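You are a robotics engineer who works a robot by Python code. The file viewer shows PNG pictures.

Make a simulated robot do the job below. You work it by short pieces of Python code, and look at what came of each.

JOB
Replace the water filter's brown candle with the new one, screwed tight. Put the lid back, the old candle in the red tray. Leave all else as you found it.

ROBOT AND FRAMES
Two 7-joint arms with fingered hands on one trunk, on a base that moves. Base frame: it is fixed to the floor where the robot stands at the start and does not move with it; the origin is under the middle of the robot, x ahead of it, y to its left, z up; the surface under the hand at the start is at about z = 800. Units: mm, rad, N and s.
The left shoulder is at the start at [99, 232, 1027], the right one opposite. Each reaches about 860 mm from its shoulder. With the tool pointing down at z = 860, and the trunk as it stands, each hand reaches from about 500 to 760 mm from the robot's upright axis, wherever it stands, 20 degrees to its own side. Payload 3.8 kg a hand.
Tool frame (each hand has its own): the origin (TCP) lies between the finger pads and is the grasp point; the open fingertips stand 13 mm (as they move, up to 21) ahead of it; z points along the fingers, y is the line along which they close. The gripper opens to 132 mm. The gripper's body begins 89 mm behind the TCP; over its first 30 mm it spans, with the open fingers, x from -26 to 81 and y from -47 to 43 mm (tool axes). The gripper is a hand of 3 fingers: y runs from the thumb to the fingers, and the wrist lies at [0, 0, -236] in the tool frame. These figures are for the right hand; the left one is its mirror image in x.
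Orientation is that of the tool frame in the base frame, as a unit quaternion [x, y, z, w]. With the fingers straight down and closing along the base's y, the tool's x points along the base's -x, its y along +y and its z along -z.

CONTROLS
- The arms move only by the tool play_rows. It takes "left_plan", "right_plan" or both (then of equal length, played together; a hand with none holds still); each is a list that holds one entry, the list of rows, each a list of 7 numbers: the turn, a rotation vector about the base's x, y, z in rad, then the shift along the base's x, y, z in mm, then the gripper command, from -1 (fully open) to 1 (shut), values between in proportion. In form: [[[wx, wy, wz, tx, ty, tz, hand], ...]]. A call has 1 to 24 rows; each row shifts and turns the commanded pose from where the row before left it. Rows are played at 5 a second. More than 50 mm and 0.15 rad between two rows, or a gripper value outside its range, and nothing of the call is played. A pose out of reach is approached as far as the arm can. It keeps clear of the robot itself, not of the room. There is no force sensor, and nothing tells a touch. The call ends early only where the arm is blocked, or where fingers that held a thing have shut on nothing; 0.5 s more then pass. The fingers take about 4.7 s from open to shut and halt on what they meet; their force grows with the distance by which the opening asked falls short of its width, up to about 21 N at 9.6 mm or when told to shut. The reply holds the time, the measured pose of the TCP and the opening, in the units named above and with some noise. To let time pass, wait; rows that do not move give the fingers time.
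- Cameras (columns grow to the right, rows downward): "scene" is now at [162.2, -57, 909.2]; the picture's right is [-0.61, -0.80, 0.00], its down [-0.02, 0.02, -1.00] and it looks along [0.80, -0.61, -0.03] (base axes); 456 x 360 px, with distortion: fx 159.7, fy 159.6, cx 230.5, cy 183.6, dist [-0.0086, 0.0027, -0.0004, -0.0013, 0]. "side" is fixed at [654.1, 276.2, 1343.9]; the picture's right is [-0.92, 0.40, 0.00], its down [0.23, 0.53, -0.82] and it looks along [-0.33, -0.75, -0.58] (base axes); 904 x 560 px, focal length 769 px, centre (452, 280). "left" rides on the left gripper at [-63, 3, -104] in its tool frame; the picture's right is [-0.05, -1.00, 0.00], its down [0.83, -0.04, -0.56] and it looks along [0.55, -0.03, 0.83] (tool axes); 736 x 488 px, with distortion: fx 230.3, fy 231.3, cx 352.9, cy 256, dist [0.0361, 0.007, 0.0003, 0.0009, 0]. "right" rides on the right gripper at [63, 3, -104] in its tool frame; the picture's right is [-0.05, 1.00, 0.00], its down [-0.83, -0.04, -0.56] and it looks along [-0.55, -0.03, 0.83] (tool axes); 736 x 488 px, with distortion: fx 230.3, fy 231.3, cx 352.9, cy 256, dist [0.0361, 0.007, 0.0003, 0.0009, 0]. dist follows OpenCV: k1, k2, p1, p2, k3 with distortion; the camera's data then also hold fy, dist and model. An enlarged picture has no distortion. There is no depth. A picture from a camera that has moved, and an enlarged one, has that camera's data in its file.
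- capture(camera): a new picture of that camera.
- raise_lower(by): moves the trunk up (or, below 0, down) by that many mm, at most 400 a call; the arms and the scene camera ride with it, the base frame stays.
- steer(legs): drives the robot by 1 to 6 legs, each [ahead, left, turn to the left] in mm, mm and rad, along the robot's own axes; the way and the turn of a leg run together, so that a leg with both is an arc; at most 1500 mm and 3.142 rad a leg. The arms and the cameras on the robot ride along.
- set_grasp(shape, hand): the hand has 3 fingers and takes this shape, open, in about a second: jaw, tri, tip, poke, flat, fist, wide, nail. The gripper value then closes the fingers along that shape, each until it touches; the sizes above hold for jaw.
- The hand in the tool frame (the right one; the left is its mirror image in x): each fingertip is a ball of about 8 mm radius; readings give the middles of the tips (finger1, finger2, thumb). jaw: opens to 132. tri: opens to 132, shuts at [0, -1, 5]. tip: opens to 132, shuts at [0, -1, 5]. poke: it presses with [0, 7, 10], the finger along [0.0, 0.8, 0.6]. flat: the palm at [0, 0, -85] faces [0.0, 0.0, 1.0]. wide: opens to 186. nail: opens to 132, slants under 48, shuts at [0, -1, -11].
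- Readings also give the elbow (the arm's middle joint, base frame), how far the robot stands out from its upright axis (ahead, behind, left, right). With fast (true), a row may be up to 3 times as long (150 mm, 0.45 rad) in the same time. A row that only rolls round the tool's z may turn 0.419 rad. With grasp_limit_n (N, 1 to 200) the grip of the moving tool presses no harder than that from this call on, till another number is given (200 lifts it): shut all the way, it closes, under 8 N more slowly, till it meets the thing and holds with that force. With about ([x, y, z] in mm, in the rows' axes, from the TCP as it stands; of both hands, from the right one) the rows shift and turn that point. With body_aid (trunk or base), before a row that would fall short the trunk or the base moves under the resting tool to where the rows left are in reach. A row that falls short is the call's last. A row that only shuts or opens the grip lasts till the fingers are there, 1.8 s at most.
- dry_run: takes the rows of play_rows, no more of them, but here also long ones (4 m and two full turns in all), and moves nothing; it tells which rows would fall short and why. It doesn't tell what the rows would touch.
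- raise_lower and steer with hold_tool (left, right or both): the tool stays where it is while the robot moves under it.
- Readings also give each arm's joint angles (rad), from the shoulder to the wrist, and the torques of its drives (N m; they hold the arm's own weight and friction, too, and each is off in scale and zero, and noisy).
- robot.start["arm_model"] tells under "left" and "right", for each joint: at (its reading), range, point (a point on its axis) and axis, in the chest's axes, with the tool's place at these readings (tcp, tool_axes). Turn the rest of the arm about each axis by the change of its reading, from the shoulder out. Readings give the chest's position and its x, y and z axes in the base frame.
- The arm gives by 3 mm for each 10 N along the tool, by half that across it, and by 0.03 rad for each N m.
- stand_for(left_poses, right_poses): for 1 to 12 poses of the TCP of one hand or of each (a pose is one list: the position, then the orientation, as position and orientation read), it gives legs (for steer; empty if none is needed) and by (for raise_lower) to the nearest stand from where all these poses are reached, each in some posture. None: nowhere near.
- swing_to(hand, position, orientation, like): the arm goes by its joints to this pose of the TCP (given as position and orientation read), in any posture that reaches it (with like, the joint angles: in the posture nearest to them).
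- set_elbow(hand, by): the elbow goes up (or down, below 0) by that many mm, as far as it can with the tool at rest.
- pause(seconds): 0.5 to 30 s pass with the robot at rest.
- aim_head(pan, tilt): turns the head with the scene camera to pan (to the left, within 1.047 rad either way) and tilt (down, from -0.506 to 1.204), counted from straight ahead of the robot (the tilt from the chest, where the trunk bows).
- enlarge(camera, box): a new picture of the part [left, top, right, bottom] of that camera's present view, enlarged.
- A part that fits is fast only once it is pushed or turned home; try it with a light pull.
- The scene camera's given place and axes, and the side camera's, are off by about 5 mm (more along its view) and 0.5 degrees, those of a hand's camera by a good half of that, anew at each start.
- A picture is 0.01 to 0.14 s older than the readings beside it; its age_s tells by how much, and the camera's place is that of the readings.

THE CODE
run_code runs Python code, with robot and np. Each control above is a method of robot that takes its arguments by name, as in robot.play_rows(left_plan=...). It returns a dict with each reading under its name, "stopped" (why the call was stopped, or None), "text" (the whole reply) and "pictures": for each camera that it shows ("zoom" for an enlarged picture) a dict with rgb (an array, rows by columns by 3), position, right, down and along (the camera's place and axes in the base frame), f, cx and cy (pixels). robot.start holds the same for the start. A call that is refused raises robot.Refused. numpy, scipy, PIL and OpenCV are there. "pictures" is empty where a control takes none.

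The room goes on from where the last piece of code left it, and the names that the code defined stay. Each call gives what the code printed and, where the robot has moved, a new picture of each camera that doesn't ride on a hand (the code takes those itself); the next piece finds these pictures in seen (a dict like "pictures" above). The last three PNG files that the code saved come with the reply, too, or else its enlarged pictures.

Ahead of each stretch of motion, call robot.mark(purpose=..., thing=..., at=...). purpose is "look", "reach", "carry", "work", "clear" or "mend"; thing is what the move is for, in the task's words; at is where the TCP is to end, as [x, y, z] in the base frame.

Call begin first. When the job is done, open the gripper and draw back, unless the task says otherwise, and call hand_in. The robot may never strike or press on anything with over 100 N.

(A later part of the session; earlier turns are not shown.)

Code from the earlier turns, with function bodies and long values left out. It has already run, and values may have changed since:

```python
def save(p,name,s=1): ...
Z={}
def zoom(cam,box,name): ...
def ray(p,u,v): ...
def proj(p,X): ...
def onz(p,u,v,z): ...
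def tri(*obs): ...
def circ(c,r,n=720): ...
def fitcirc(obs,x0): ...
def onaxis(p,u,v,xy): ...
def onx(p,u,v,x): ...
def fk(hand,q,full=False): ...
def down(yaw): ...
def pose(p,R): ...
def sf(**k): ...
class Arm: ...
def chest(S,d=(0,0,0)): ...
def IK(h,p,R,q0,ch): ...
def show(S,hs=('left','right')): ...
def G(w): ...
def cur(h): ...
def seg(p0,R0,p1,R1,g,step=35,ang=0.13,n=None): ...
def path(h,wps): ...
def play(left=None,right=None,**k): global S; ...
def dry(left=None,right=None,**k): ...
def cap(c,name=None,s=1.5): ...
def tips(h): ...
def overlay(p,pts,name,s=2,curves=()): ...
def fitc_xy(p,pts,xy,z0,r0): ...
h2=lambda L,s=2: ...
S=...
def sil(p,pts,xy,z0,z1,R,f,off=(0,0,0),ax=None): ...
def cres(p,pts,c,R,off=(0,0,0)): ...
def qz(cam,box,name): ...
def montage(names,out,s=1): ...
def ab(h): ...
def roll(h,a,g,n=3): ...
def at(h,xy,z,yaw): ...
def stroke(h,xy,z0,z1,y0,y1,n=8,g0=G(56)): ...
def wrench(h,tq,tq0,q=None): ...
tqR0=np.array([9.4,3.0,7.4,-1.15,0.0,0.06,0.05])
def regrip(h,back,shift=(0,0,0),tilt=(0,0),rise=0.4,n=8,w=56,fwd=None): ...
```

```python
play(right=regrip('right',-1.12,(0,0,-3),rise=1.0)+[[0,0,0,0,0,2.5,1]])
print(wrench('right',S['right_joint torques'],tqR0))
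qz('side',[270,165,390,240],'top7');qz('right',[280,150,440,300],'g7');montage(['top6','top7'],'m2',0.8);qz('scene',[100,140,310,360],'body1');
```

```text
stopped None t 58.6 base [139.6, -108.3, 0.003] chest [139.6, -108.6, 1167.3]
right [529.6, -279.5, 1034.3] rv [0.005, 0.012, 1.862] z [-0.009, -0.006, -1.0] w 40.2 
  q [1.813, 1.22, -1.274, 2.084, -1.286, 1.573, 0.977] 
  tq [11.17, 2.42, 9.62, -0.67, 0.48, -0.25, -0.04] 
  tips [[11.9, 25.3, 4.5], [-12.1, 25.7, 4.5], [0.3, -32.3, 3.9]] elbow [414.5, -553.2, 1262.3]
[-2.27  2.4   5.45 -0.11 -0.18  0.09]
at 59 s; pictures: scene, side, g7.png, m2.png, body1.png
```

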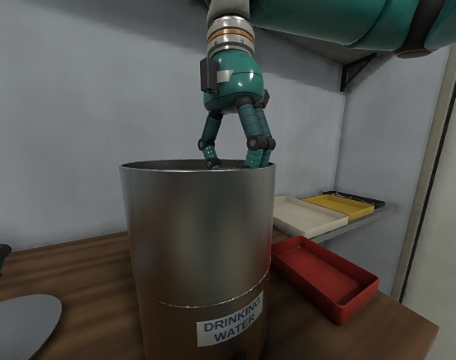

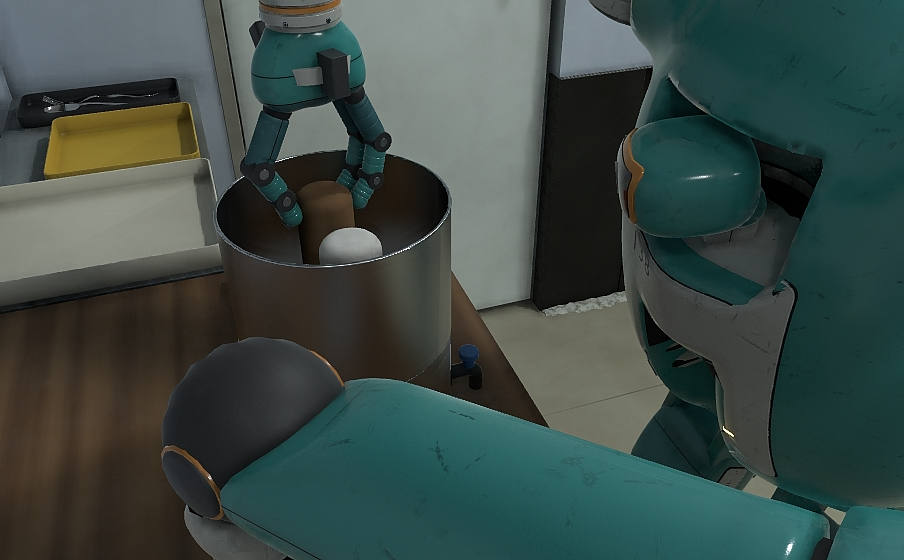

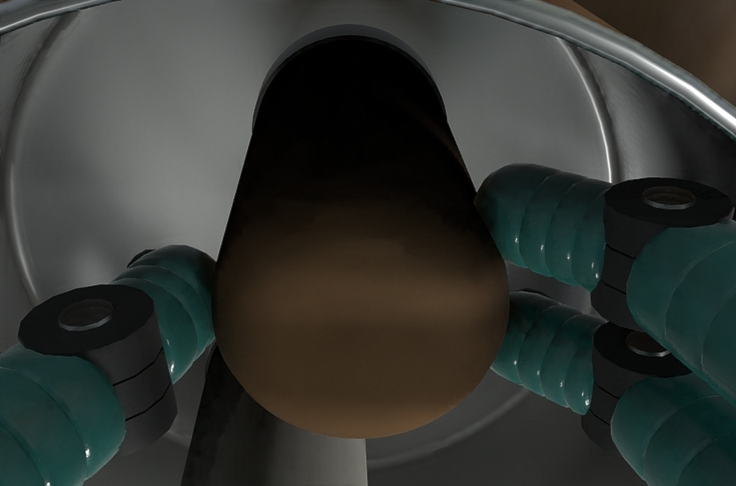

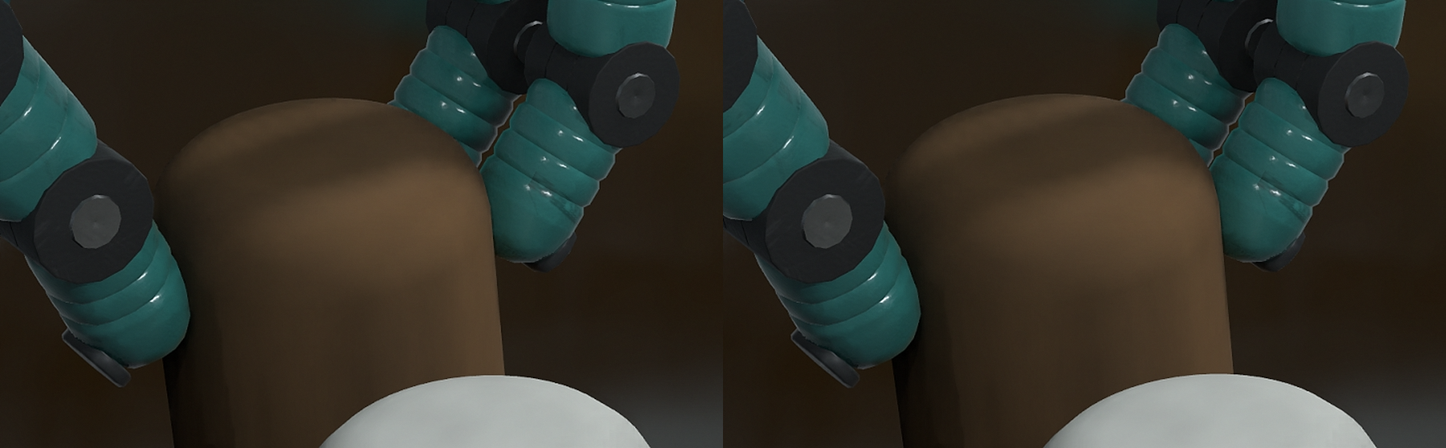

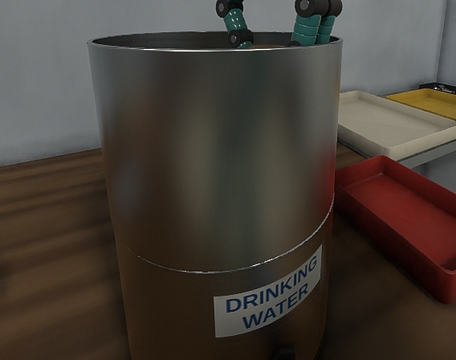

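```python
play(right=regrip('right',-1.12,(0.7,0,-3),rise=1.0)+[[0,0,0,0,0,3.5,1]])
print(wrench('right',S['right_joint torques'],tqR0))
qz('side',[270,165,390,240],'top8');qz('right',[280,150,440,300],'g7');montage(['top7','top8'],'m2',0.8);qz('scene',[100,140,310,360],'body1');
```

```text
stopped None t 64.1 base [139.6, -108.3, 0.003] chest [139.0, -108.7, 1167.8]
right [529.4, -278.7, 1035.4] rv [0.005, 0.009, 1.862] z [-0.008, -0.004, -1.0] w 40.9 
  q [1.826, 1.222, -1.293, 2.079, -1.281, 1.559, 0.97] 
  tq [11.82, 4.32, 10.32, -2.0, 0.05, 0.37, -0.05] 
  tips [[11.7, 27.4, 4.7], [-12.1, 28.2, 4.6], [-0.4, -28.5, 4.4]] elbow [414.4, -553.8, 1265.5]
[ 0.07 -1.61  9.38  0.11  0.14  0.1 ]
at 64 s; pictures: scene, side, g7.png, m2.png, body1.png
```

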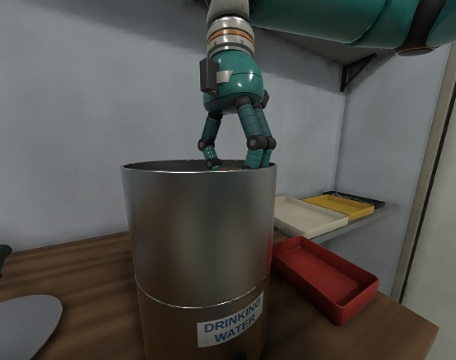

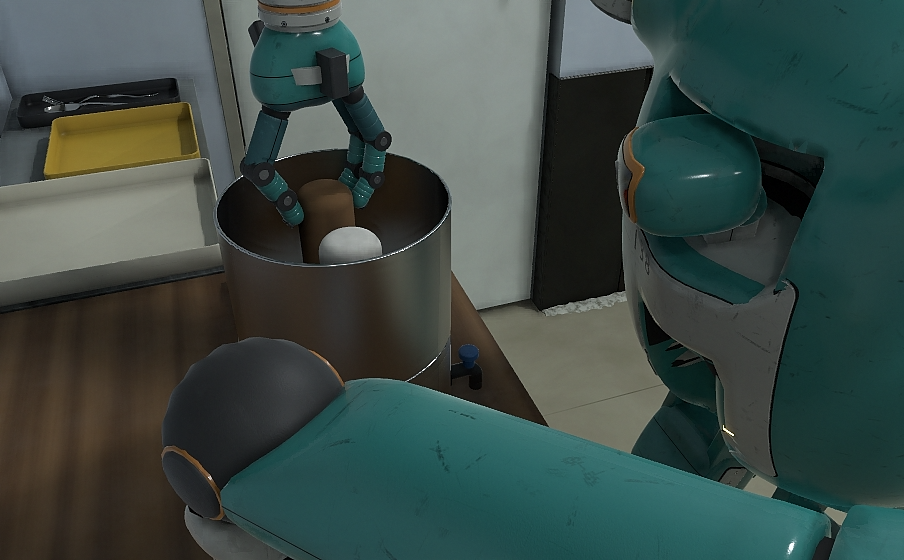

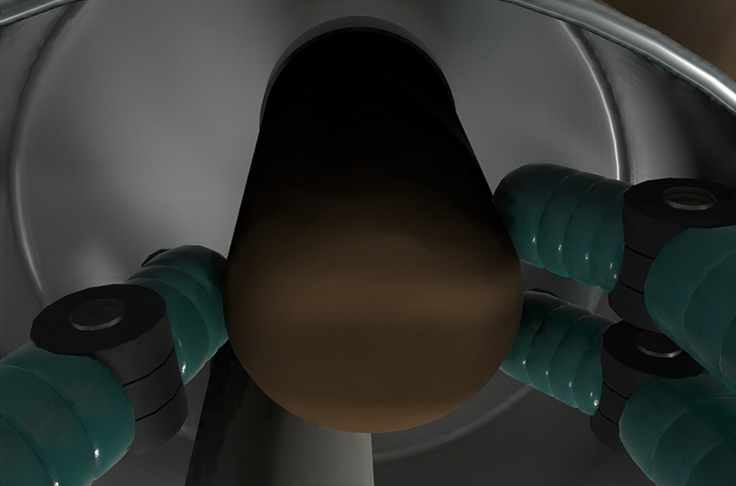

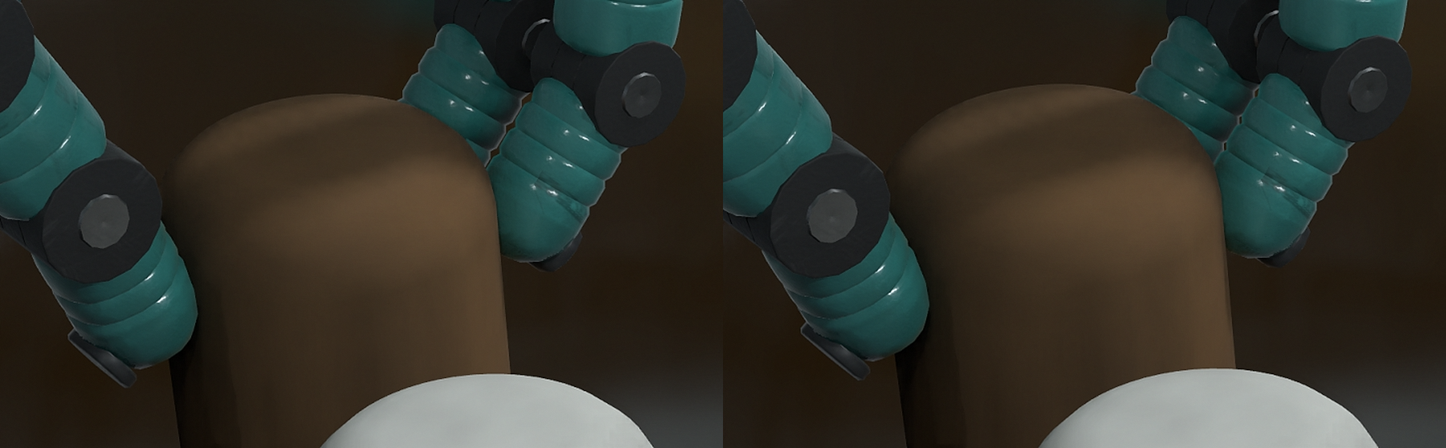

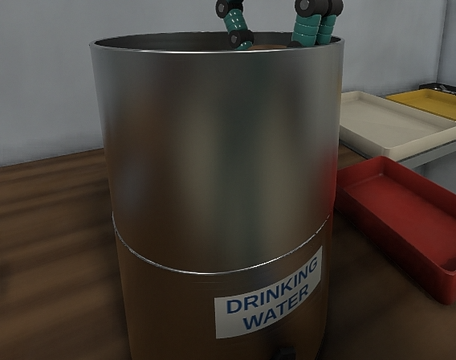

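```python
play(right=[[0,0,0,0,0,-3,1]]+regrip('right',-1.12,(0,0,-1),rise=1.0)+[[0,0,0,0,0,2.5,1]])
print(wrench('right',S['right_joint torques'],tqR0))
qz('side',[270,165,390,240],'top9');qz('right',[280,150,440,300],'g7');montage(['top8','top9'],'m2',0.8);qz('scene',[100,140,310,360],'body1');
```

```text
stopped None t 69.6 base [139.7, -108.3, 0.003] chest [138.4, -109.2, 1167.3]
right [528.6, -279.3, 1035.7] rv [0.014, 0.012, 1.859] z [-0.016, -0.001, -1.0] w 40.2 
  q [1.819, 1.22, -1.278, 2.079, -1.279, 1.569, 0.974] 
  tq [10.85, 3.14, 9.0, -1.32, 0.25, 0.09, -0.06] 
  tips [[11.5, 25.8, 5.5], [-12.2, 26.4, 5.4], [0.7, -31.6, 3.7]] elbow [415.0, -552.3, 1264.4]
[-0.53  0.31  5.05 -0.02  0.11  0.11]
at 70 s; pictures: scene, side, g7.png, m2.png, body1.png
```

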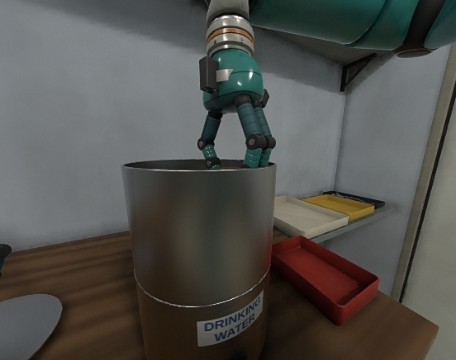

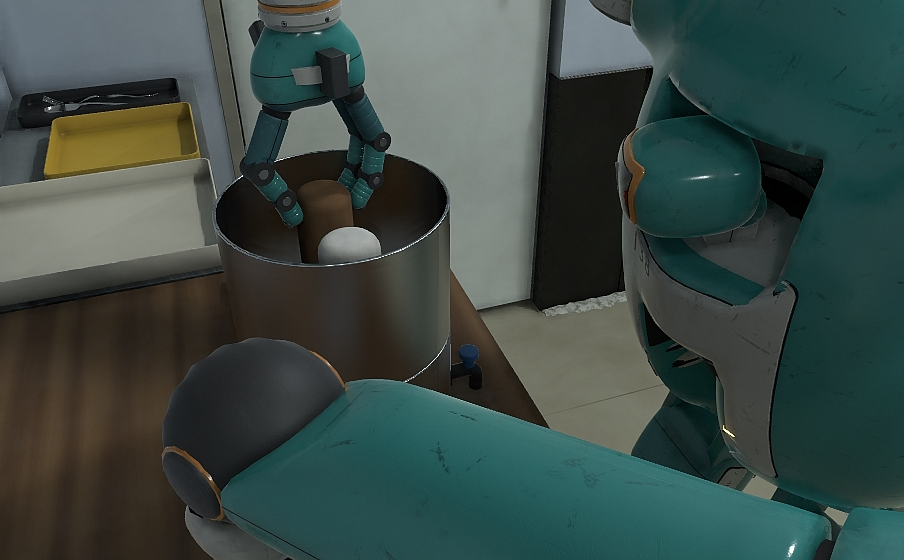

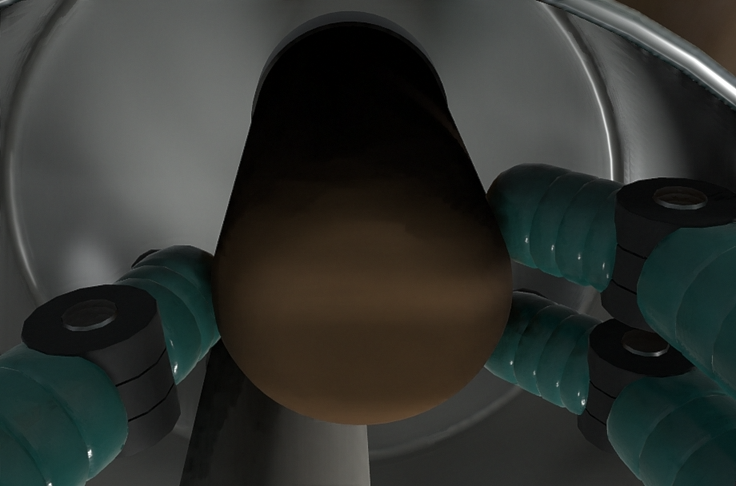

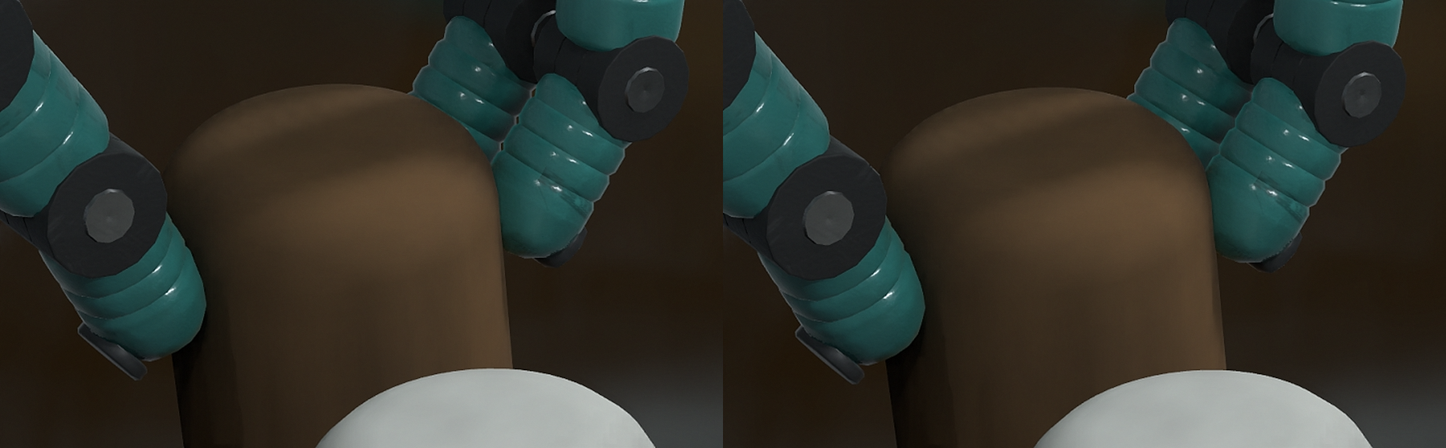

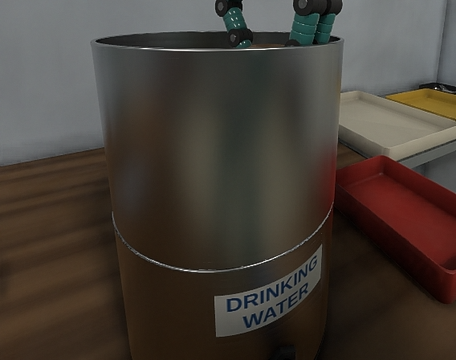

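```python
from scipy.ndimage import gaussian_filter
def apex(im,x0,x1,y0,y1):
    g=gaussian_filter(im.astype(float).mean(2),1.2);d=np.diff(g,axis=0)
    xs=np.arange(x0,x1);ys=[]
    for x in xs:
        c=d[y0:y1,x];i=int(np.clip(c.argmax(),1,len(c)-2));den=c[i-1]-2*c[i]+c[i+1]
        ys.append(y0+i+0.5*(c[i-1]-c[i+1])/(den if den else 1))
    ys=np.array(ys);k=np.abs(ys-np.median(ys))<8;c=np.polyfit(xs[k],ys[k],2);xa=-c[1]/2/c[0]
    return xa,np.polyval(c,xa)
def tops(n):
    b=apex(Z[n]['rgb'],340,470,60,150);w=apex(Z[n]['rgb'],530,690,430,500)
    print(n,np.array(b),np.array(w),round(w[1]-b[1],1))
for i in range(10): tops('top%d'%i)
```

```text
top0 [430.84 125.1 ] [590.14 466.62] 341.5
top1 [420.12 123.72] [619.31 465.79] 342.1
top2 [418.83 128.94] [616.34 466.56] 337.6
top3 [408.61 129.12] [613.79 469.13] 340.0
top4 [407.8  127.79] [612.94 469.07] 341.3
top5 [410.73 124.57] [614.08 468.64] 344.1
top6 [412.89 121.5 ] [614.95 468.11] 346.6
top7 [419.22 116.23] [617.77 466.42] 350.2
top8 [421.97 103.94] [615.73 459.72] 355.8
top9 [409.95 108.09] [609.24 461.54] 353.5
at 70 s; pictures: none, as the robot has not moved
```

```python
play(right=[[0,0,0,0,0,2,1]])
print(wrench('right',S['right_joint torques'],tqR0))
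qz('side',[270,165,390,240],'top10');tops('top10')
```

```text
stopped None t 70.1 base [139.6, -108.3, 0.003] chest [138.5, -108.9, 1167.3]
right [527.1, -278.5, 1037.3] rv [0.012, 0.012, 1.859] z [-0.014, -0.002, -1.0] w 40.1 
  q [1.822, 1.22, -1.274, 2.079, -1.274, 1.573, 0.979] 
  tq [12.19, 4.47, 10.29, -1.97, -0.04, 0.25, 0.03] 
  tips [[11.5, 25.8, 5.5], [-12.2, 26.4, 5.4], [0.7, -31.6, 3.7]] elbow [416.8, -554.2, 1262.5]
[-0.12 -1.42  9.38  0.15 -0.04  0.02]
top10 [418.33  96.64] [615.01 458.22] 361.6
at 70 s; pictures: scene, side, top10.png
```

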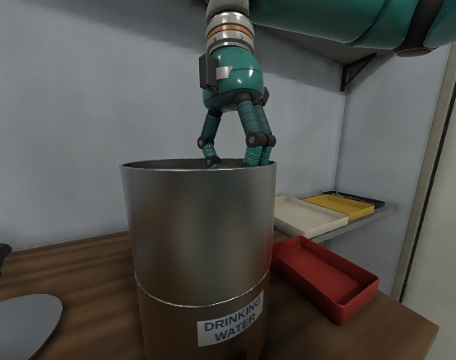

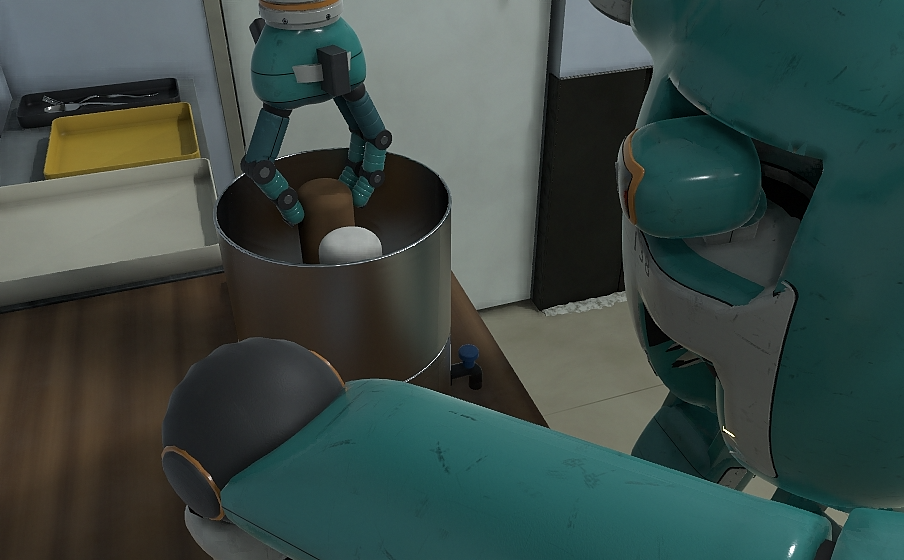

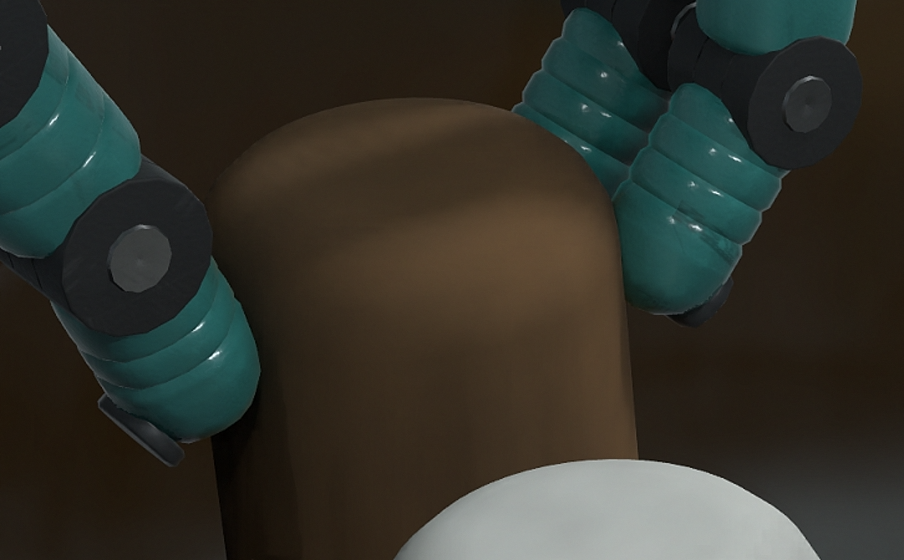

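```python
def rep(n):
    print(wrench('right',S['right_joint torques'],tqR0))
    qz('right',[280,150,440,300],'g7');qz('side',[270,165,390,240],n);tops(n)
play(right=[[0,0,0,0,0,-4,1]]+regrip('right',-1.12,(0,0,-1),rise=1.0)+[[0,0,0,0,0,3.3,1]])
rep('top11')
```

```text
stopped None t 75.9 base [139.6, -108.2, 0.003] chest [139.1, -107.3, 1168.4]
right [530.3, -278.4, 1036.1] rv [0.009, 0.012, 1.86] z [-0.012, -0.003, -1.0] w 40.1 
  q [1.822, 1.215, -1.288, 2.072, -1.278, 1.567, 0.97] 
  tq [12.03, 4.77, 10.04, -2.16, -0.05, 0.25, 0.06] 
  tips [[11.5, 25.8, 5.5], [-12.1, 25.0, 5.3], [-0.3, -31.8, 3.7]] elbow [416.9, -551.8, 1267.8]
[ 0.3  -2.    9.01  0.28  0.05 -0.01]
top11 [399.84  96.72] [611.75 460.53] 363.8
at 76 s; pictures: scene, side, g7.png, top11.png
```

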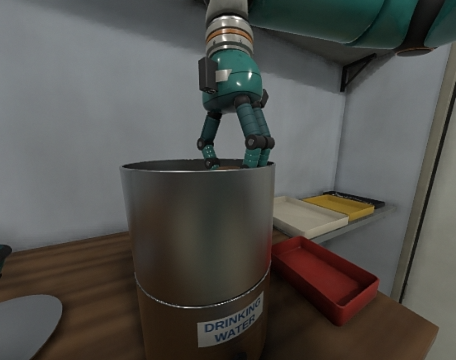

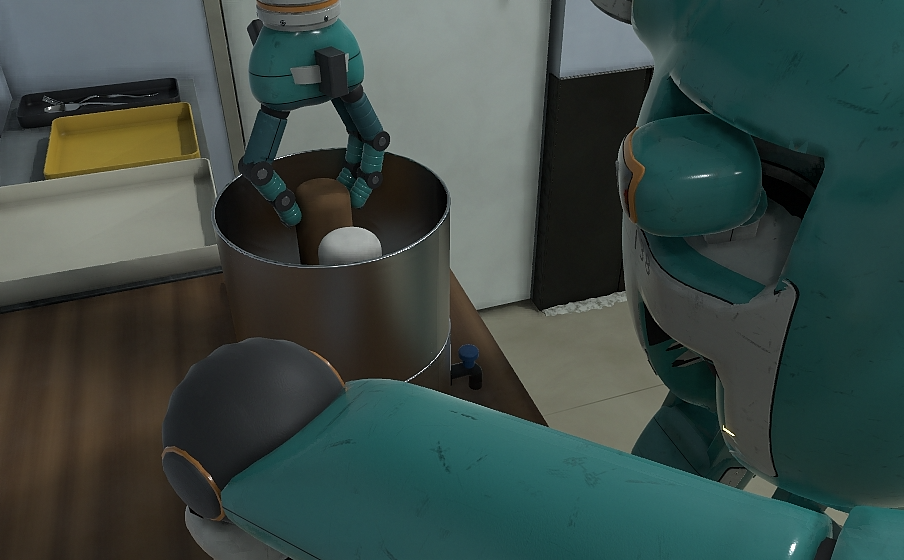

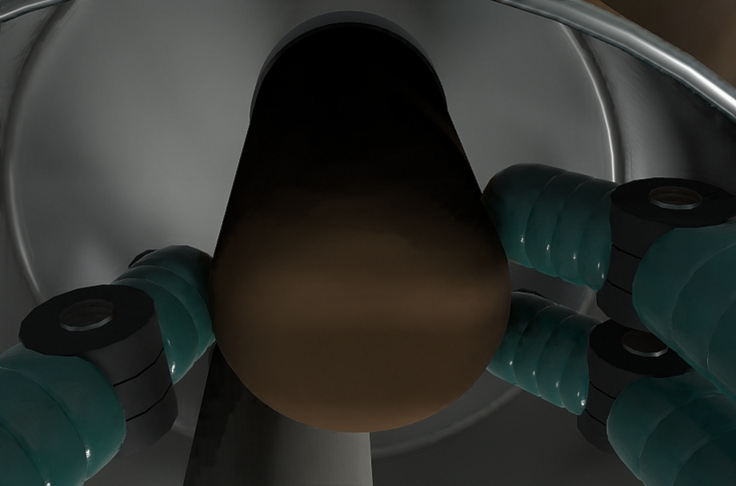

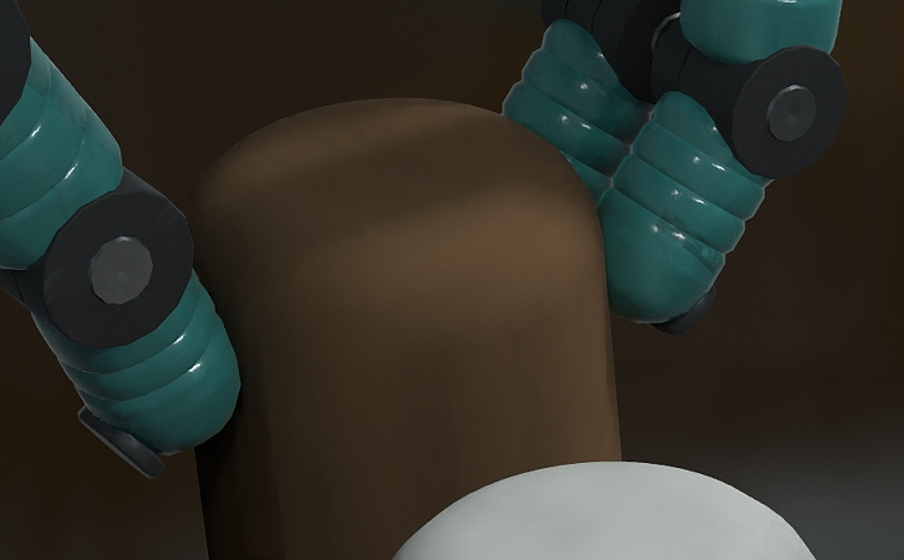

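```python
play(right=[[0,0,0,0,0,-3.3,1],[0,0,0,0,0,0,G(57)]]);qz('side',[270,165,390,240],'t12');qz('right',[280,150,440,300],'g12');tops('t12')
play(right=[[0,0,-1.12/3,0,0,0,G(57)]]*3);qz('side',[270,165,390,240],'t13');qz('right',[280,150,440,300],'g13');tops('t13')
play(right=[[0,0,0,0,0,0,1]]+[[0,0,0.14,0,0,0.3,1]]*8);qz('side',[270,165,390,240],'t14');qz('right',[280,150,440,300],'g14');tops('t14')
print(wrench('right',S['right_joint torques'],tqR0))
def hp(n):
    g=np.log(Z[n]['rgb'].astype(float).mean(2)+3);d=gaussian_filter(g,2.5)-gaussian_filter(g,14)
    Z[n+'h']={'rgb':np.repeat(np.clip(128+d*3000,0,255).astype(np.uint8)[:,:,None],3,2)[:,150:650]};return n+'h'
montage([hp(n) for n in ['t12','t13','t14']],'m1');montage([hp(n) for n in ['g12','g13','g14']],'m2');montage(['g12','g13'],'m3')
```

```text
stopped None t 77.7 base [139.6, -108.3, 0.003] chest [138.6, -107.4, 1168.5]
right [530.5, -279.4, 1034.0] rv [0.009, 0.014, 1.857] z [-0.014, -0.005, -1.0] w 56.8 
  q [1.817, 1.215, -1.29, 2.072, -1.283, 1.564, 0.97] 
  tq [9.2, 3.46, 7.16, -1.24, -0.05, 0.03, -0.02] 
  tips [[11.8, 36.0, 5.8], [-12.2, 35.4, 5.6], [1.1, -37.8, 3.8]] elbow [415.8, -555.9, 1268.1]
t12 [398.35 108.15] [607.53 462.32] 354.2
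stopped None t 78.8 base [139.6, -108.3, 0.003] chest [138.6, -108.3, 1166.7]
right [529.4, -278.3, 1035.7] rv [0.01, 0.006, 0.739] z [-0.009, 0.007, -1.0] w 55.7 
  q [1.888, 1.239, -1.372, 2.082, -1.258, 1.506, 2.075] 
  tq [8.52, 3.01, 6.6, -1.01, -0.09, 0.09, 0.04] 
  tips [[11.8, 36.0, 5.8], [-12.2, 35.4, 5.6], [-0.2, -36.2, 4.1]] elbow [410.8, -553.6, 1281.9]
t13 [398.44 108.08] [607.26 462.31] 354.2
stopped None t 82.0 base [139.6, -108.3, 0.003] chest [138.4, -108.6, 1168.4]
right [530.7, -279.5, 1033.7] rv [0.012, 0.014, 1.865] z [-0.015, -0.004, -1.0] w 40.5 
  q [1.822, 1.218, -1.293, 2.072, -1.279, 1.562, 0.962] 
  tq [11.3, 4.27, 10.14, -1.36, 0.1, -0.11, -0.07] 
  tips [[11.6, 24.7, 4.5], [-11.6, 26.0, 4.7], [0.5, -30.5, 4.4]] elbow [415.0, -551.8, 1266.2]
t14 [410.51 109.05] [618.01 467.22] 358.2
[-1.2  -1.09  7.07  0.45 -0.26  0.11]
at 82 s; pictures: scene, side, m1.png, m2.png, m3.png
```

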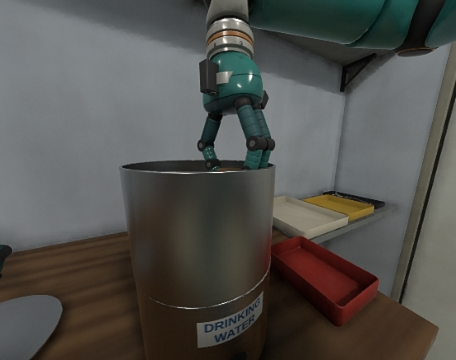

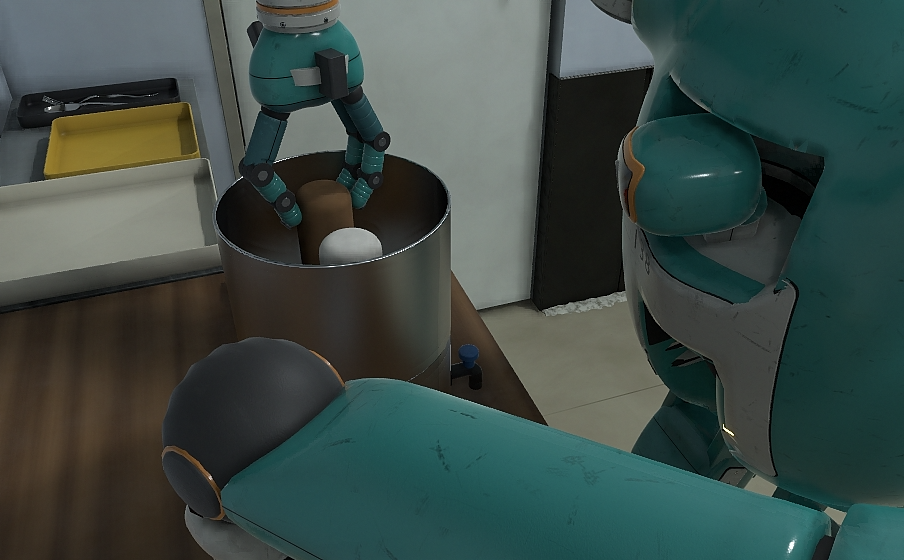

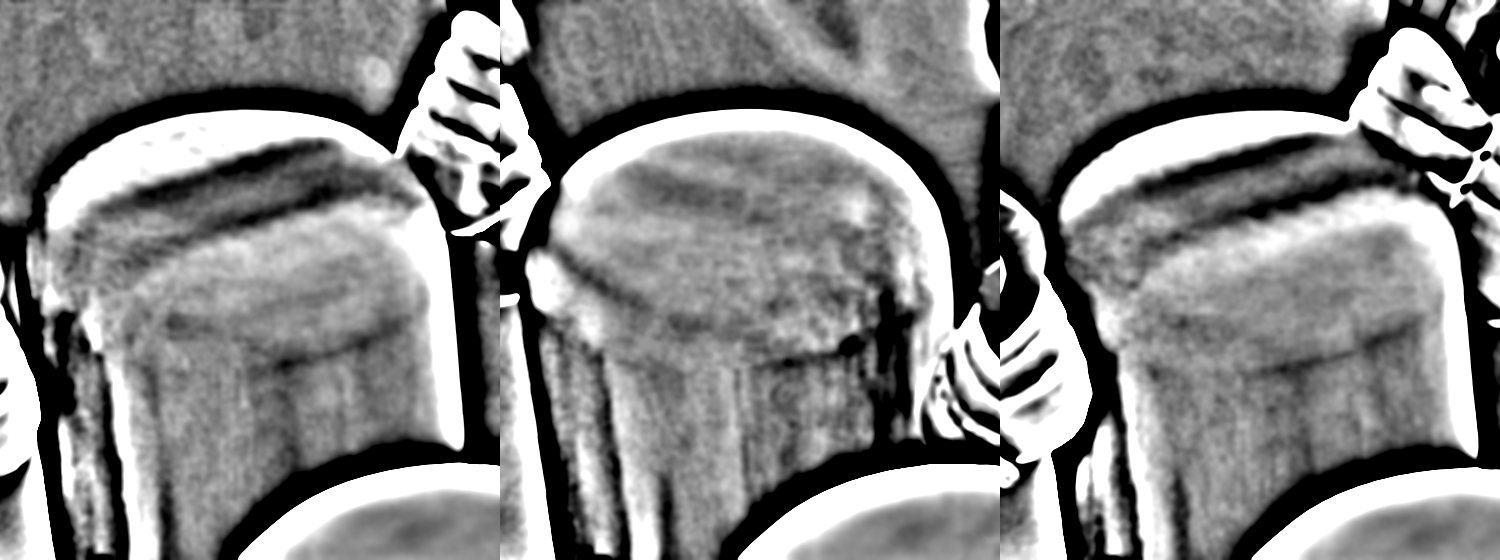

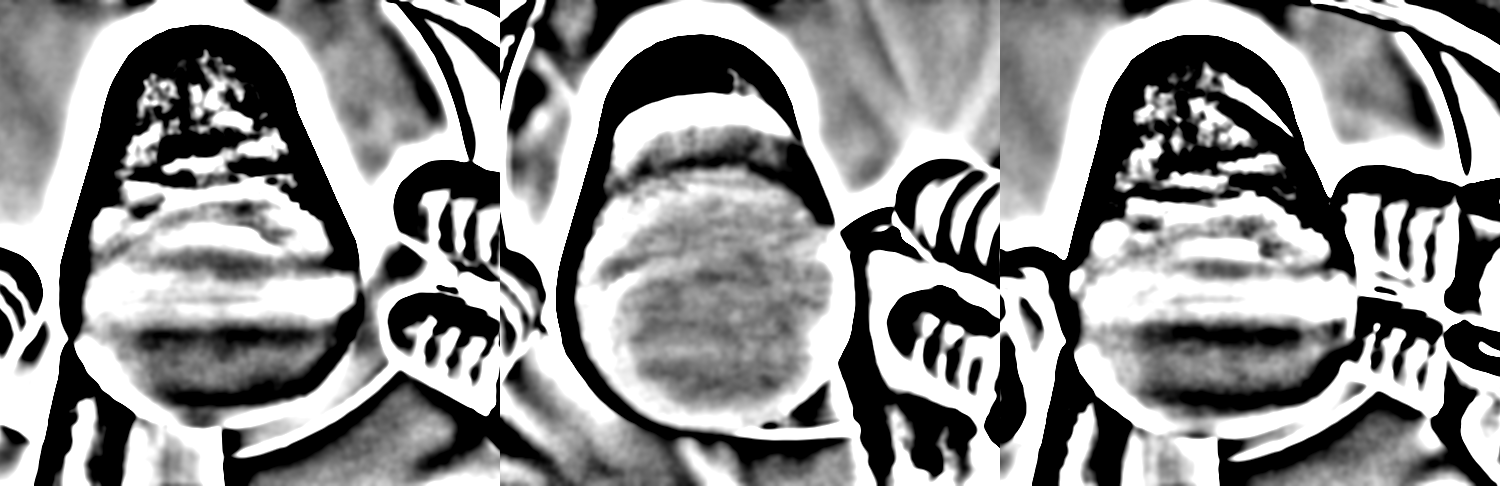

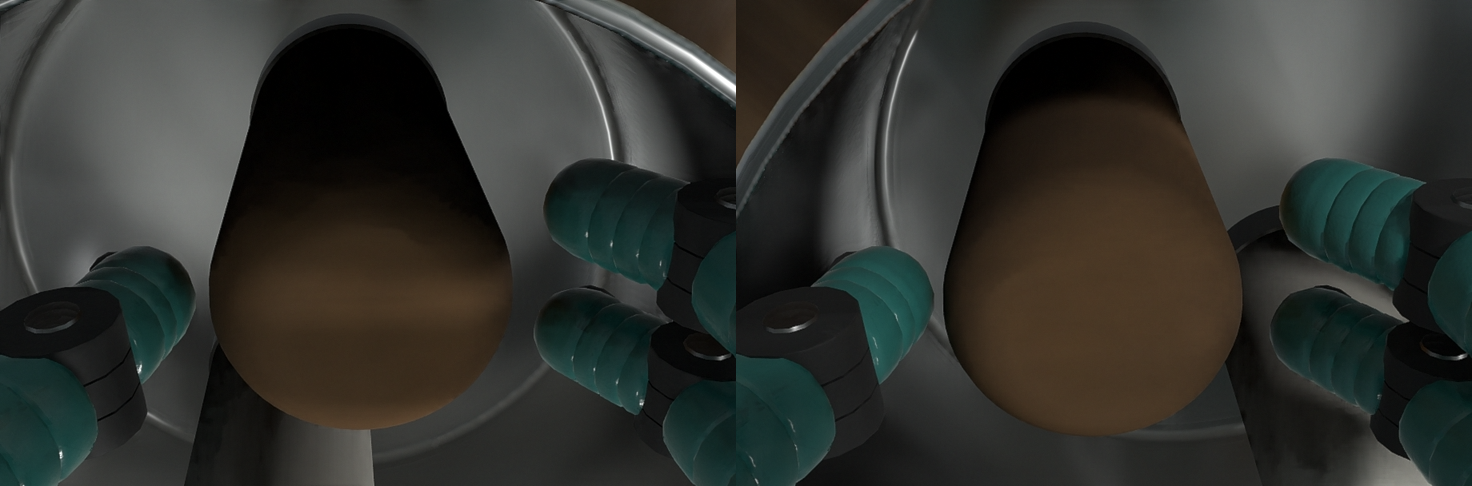

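```python
play(right=regrip('right',-1.12,(0,0,-2),rise=2.6))
rep('t15')
```

```text
stopped None t 87.2 base [139.6, -108.3, 0.003] chest [139.4, -108.6, 1167.3]
right [531.4, -281.4, 1035.3] rv [0.002, 0.012, 1.856] z [-0.008, -0.007, -1.0] w 40.4 
  q [1.824, 1.223, -1.281, 2.079, -1.281, 1.571, 0.976] 
  tq [10.3, 2.36, 9.44, -0.5, 0.49, -0.29, -0.04] 
  tips [[11.6, 25.3, 5.1], [-12.6, 29.3, 4.6], [0.2, -29.3, 3.9]] elbow [414.3, -552.7, 1264.4]
[-2.48  2.21  3.82 -0.03 -0.23  0.09]
t15 [423.5  102.22] [621.5  463.83] 361.6
at 87 s; pictures: scene, side, g7.png, t15.png
```

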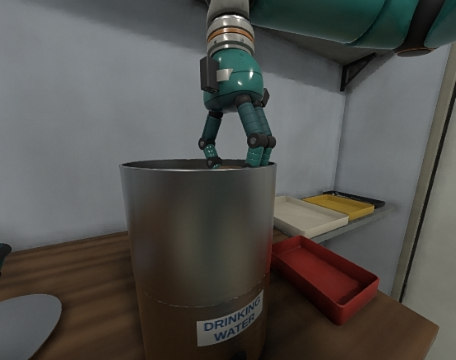

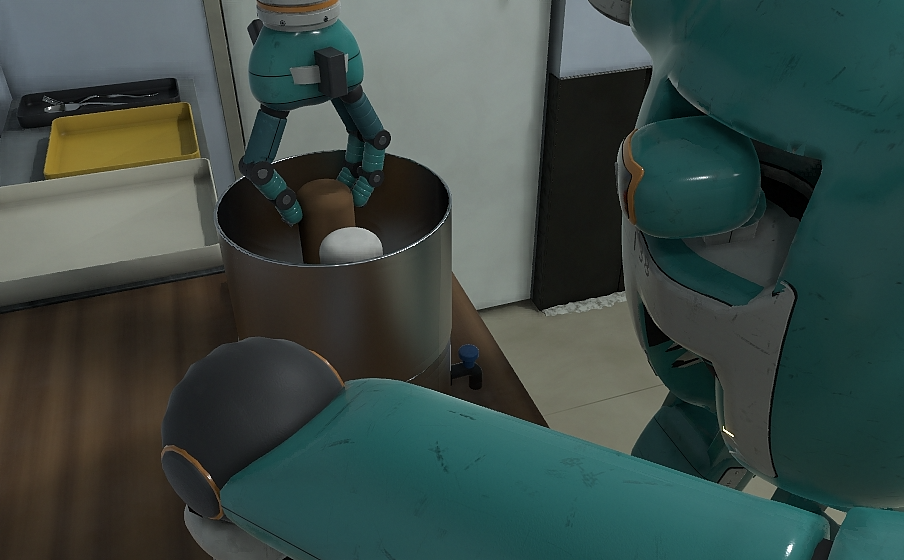

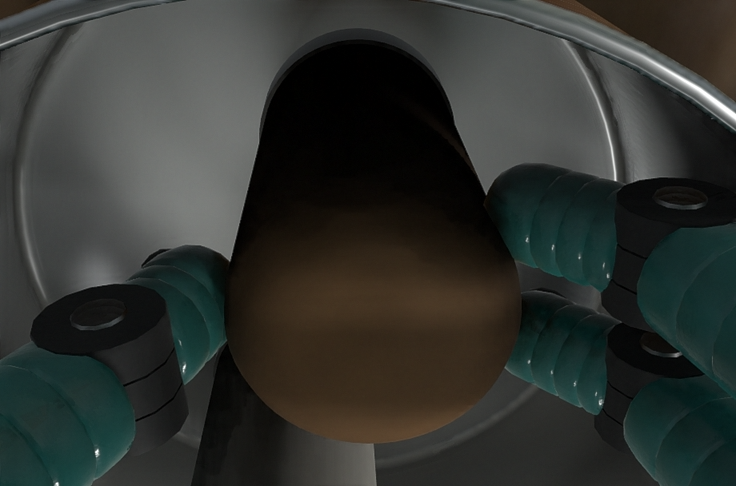

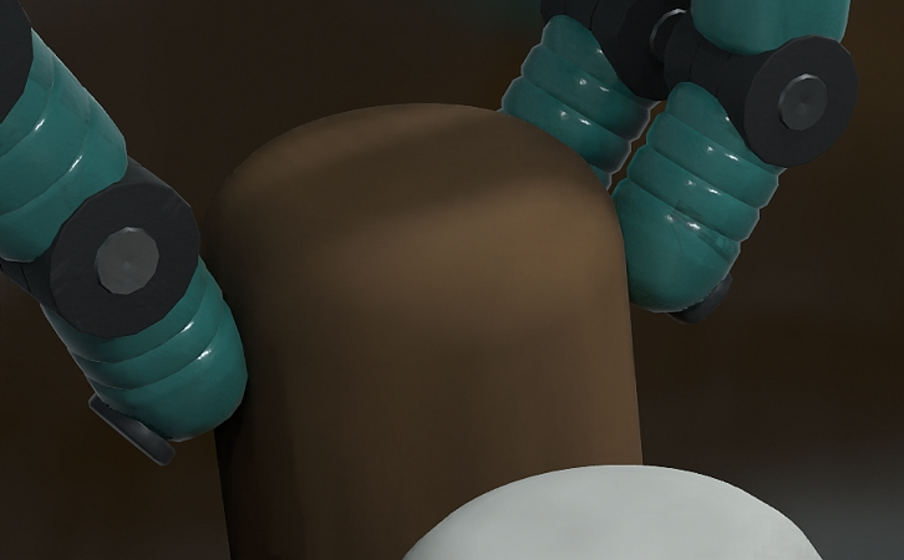

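```python
play(right=regrip('right',-1.12,(0.5,0,-2.5),rise=3.6))
rep('t16')
```

```text
stopped None t 92.2 base [139.6, -108.3, 0.003] chest [140.0, -108.3, 1168.5]
right [530.0, -279.5, 1035.2] rv [0.009, 0.009, 1.862] z [-0.011, -0.002, -1.0] w 41.0 
  q [1.808, 1.22, -1.274, 2.077, -1.285, 1.567, 0.969] 
  tq [10.86, 4.39, 9.56, -0.93, 0.23, 0.68, -0.04] 
  tips [[11.8, 29.1, 4.7], [-12.6, 29.3, 4.6], [0.2, -29.3, 3.9]] elbow [413.5, -554.7, 1265.0]
[-2.81 -2.7   7.02  0.12 -0.27  0.09]
t16 [419.44  93.24] [602.12 458.94] 365.7
at 92 s; pictures: scene, side, g7.png, t16.png
```

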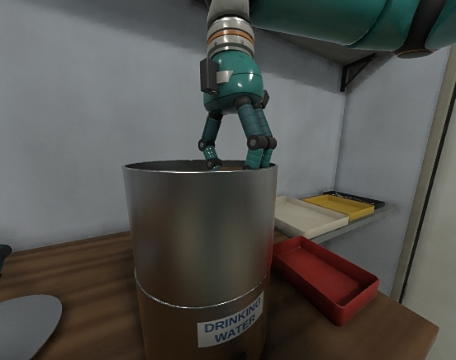

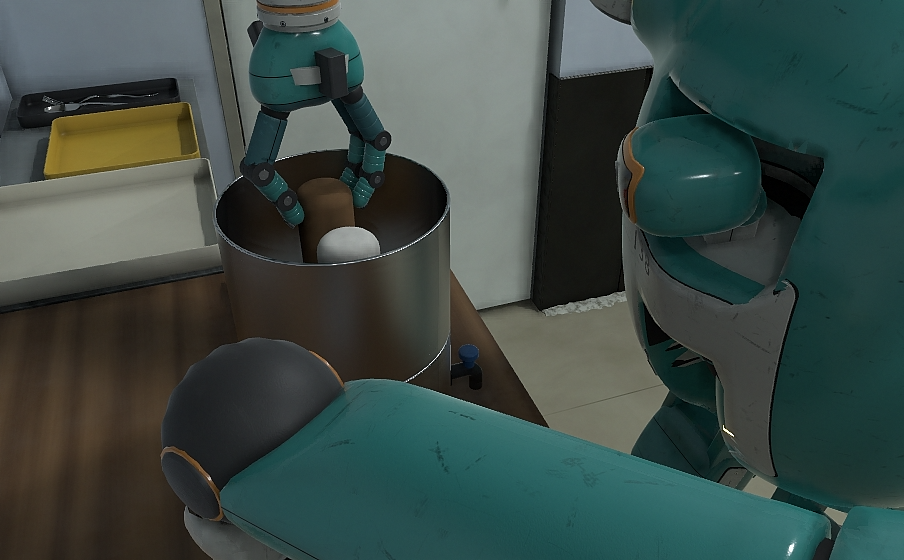

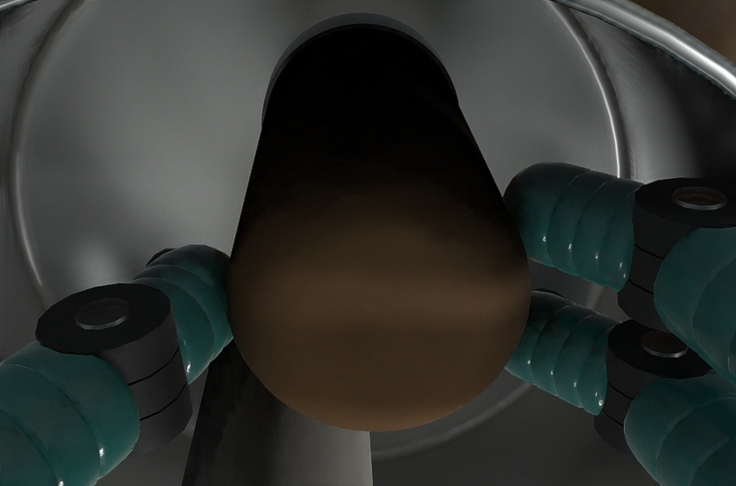

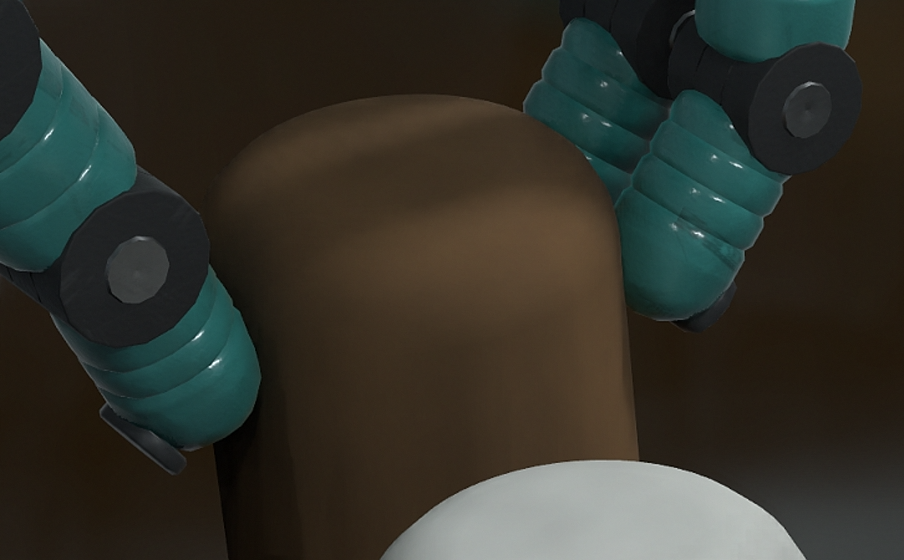

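```python
def topd(n):
    qz('side',[270,165,390,240],n)
    b=apex(Z[n]['rgb'],340,470,30,150);w=apex(Z[n]['rgb'],530,690,430,500)
    print(n,np.array(b),np.array(w),round(w[1]-b[1],1));return w[1]-b[1]
play(right=[[0,0,0,0,0,-1.5,1]]+regrip('right',-1.25,(0,0,-0.3),rise=3.0,n=9))
d=topd('t17');w=wrench('right',S['right_joint torques'],tqR0);print(w)
qz('right',[280,150,440,300],'g7');
```

```text
stopped None t 97.7 base [139.6, -108.3, 0.003] chest [139.6, -108.5, 1168.3]
right [529.3, -280.2, 1038.3] rv [0.009, 0.012, 1.862] z [-0.012, -0.003, -1.0] w 40.5 
  q [1.829, 1.22, -1.29, 2.073, -1.272, 1.567, 0.965] 
  tq [10.66, 3.5, 9.34, -1.67, 0.08, 0.18, -0.04] 
  tips [[11.8, 27.8, 5.1], [-12.0, 27.8, 4.4], [0.2, -29.5, 3.8]] elbow [414.1, -552.7, 1269.5]
t17 [420.31  90.95] [603.26 459.33] 368.4
[ 0.25 -0.42  5.57  0.02  0.15  0.09]
at 98 s; pictures: scene, side, t17.png, g7.png
```

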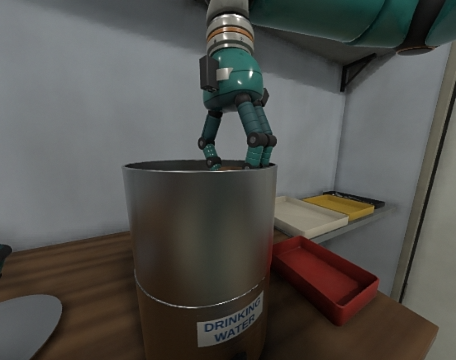

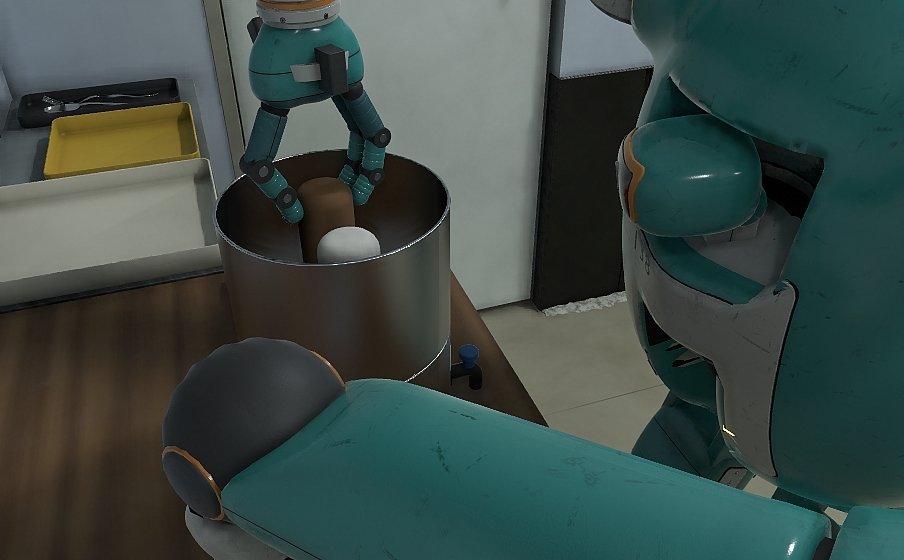

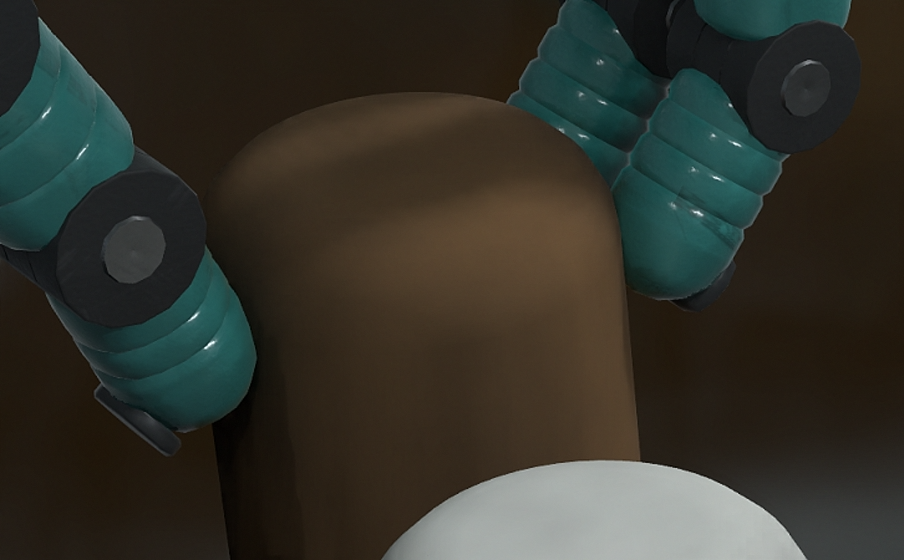

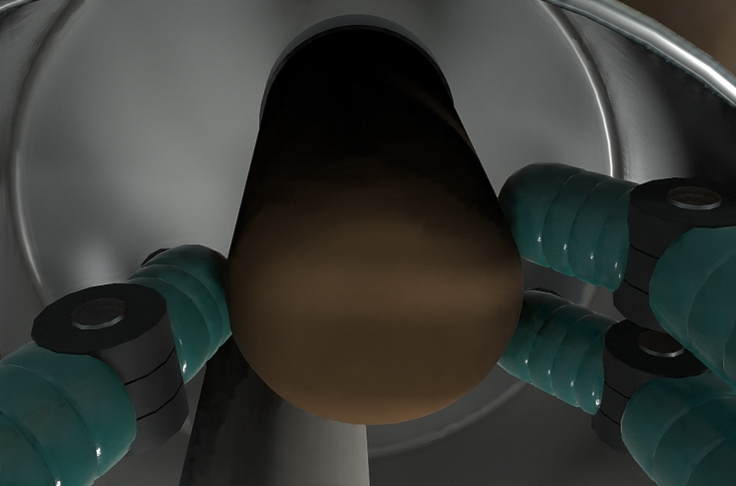

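```python
TOT=1.07+11*1.12+1.25
for k in range(2):
    ok=play(right=[[0,0,0,0,0,-1.5,1]]+regrip('right',-1.25,(0,0,-1.6),rise=3.5,n=9));TOT+=1.25
    d1=topd('t%d'%(18+k));w=wrench('right',S['right_joint torques'],tqR0);print(w,'turns',TOT/6.283)
    dd=d1-d;d=d1
    if not ok or dd>7 or dd<0.5 or w[2]<3.5: break
qz('right',[280,150,440,300],'g7');
```

```text
stopped None t 103.2 base [139.6, -108.3, 0.003] chest [138.7, -108.2, 1167.8]
right [530.4, -279.7, 1037.7] rv [0.009, 0.009, 1.865] z [-0.011, -0.002, -1.0] w 40.0 
  q [1.829, 1.222, -1.285, 2.077, -1.274, 1.569, 0.967] 
  tq [11.71, 5.58, 10.57, -2.02, -0.34, 0.43, -0.05] 
  tips [[11.8, 27.8, 5.1], [-11.7, 27.1, 6.3], [0.2, -29.5, 3.8]] elbow [414.3, -551.0, 1267.3]
t18 [414.1   86.16] [603.18 458.42] 372.3
[-0.19 -3.99  9.38  0.49 -0.28  0.1 ] turns 2.529046633773675
stopped None t 108.8 base [139.6, -108.3, 0.003] chest [139.0, -106.8, 1168.8]
right [529.8, -278.6, 1037.8] rv [0.007, 0.012, 1.865] z [-0.011, -0.004, -1.0] w 40.6 
  q [1.81, 1.215, -1.262, 2.073, -1.281, 1.583, 0.97] 
  tq [11.9, 5.2, 10.68, -1.81, -0.12, 0.73, -0.05] 
  tips [[11.8, 27.8, 5.1], [-11.8, 27.7, 5.6], [-0.3, -28.9, 3.4]] elbow [413.8, -554.3, 1265.7]
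t19 [421.34  73.69] [607.43 456.63] 382.9
[-1.01 -3.65 10.43  0.2  -0.17  0.1 ] turns 2.727996180168709
at 109 s; pictures: scene, side, t18.png, t19.png, g7.png
```

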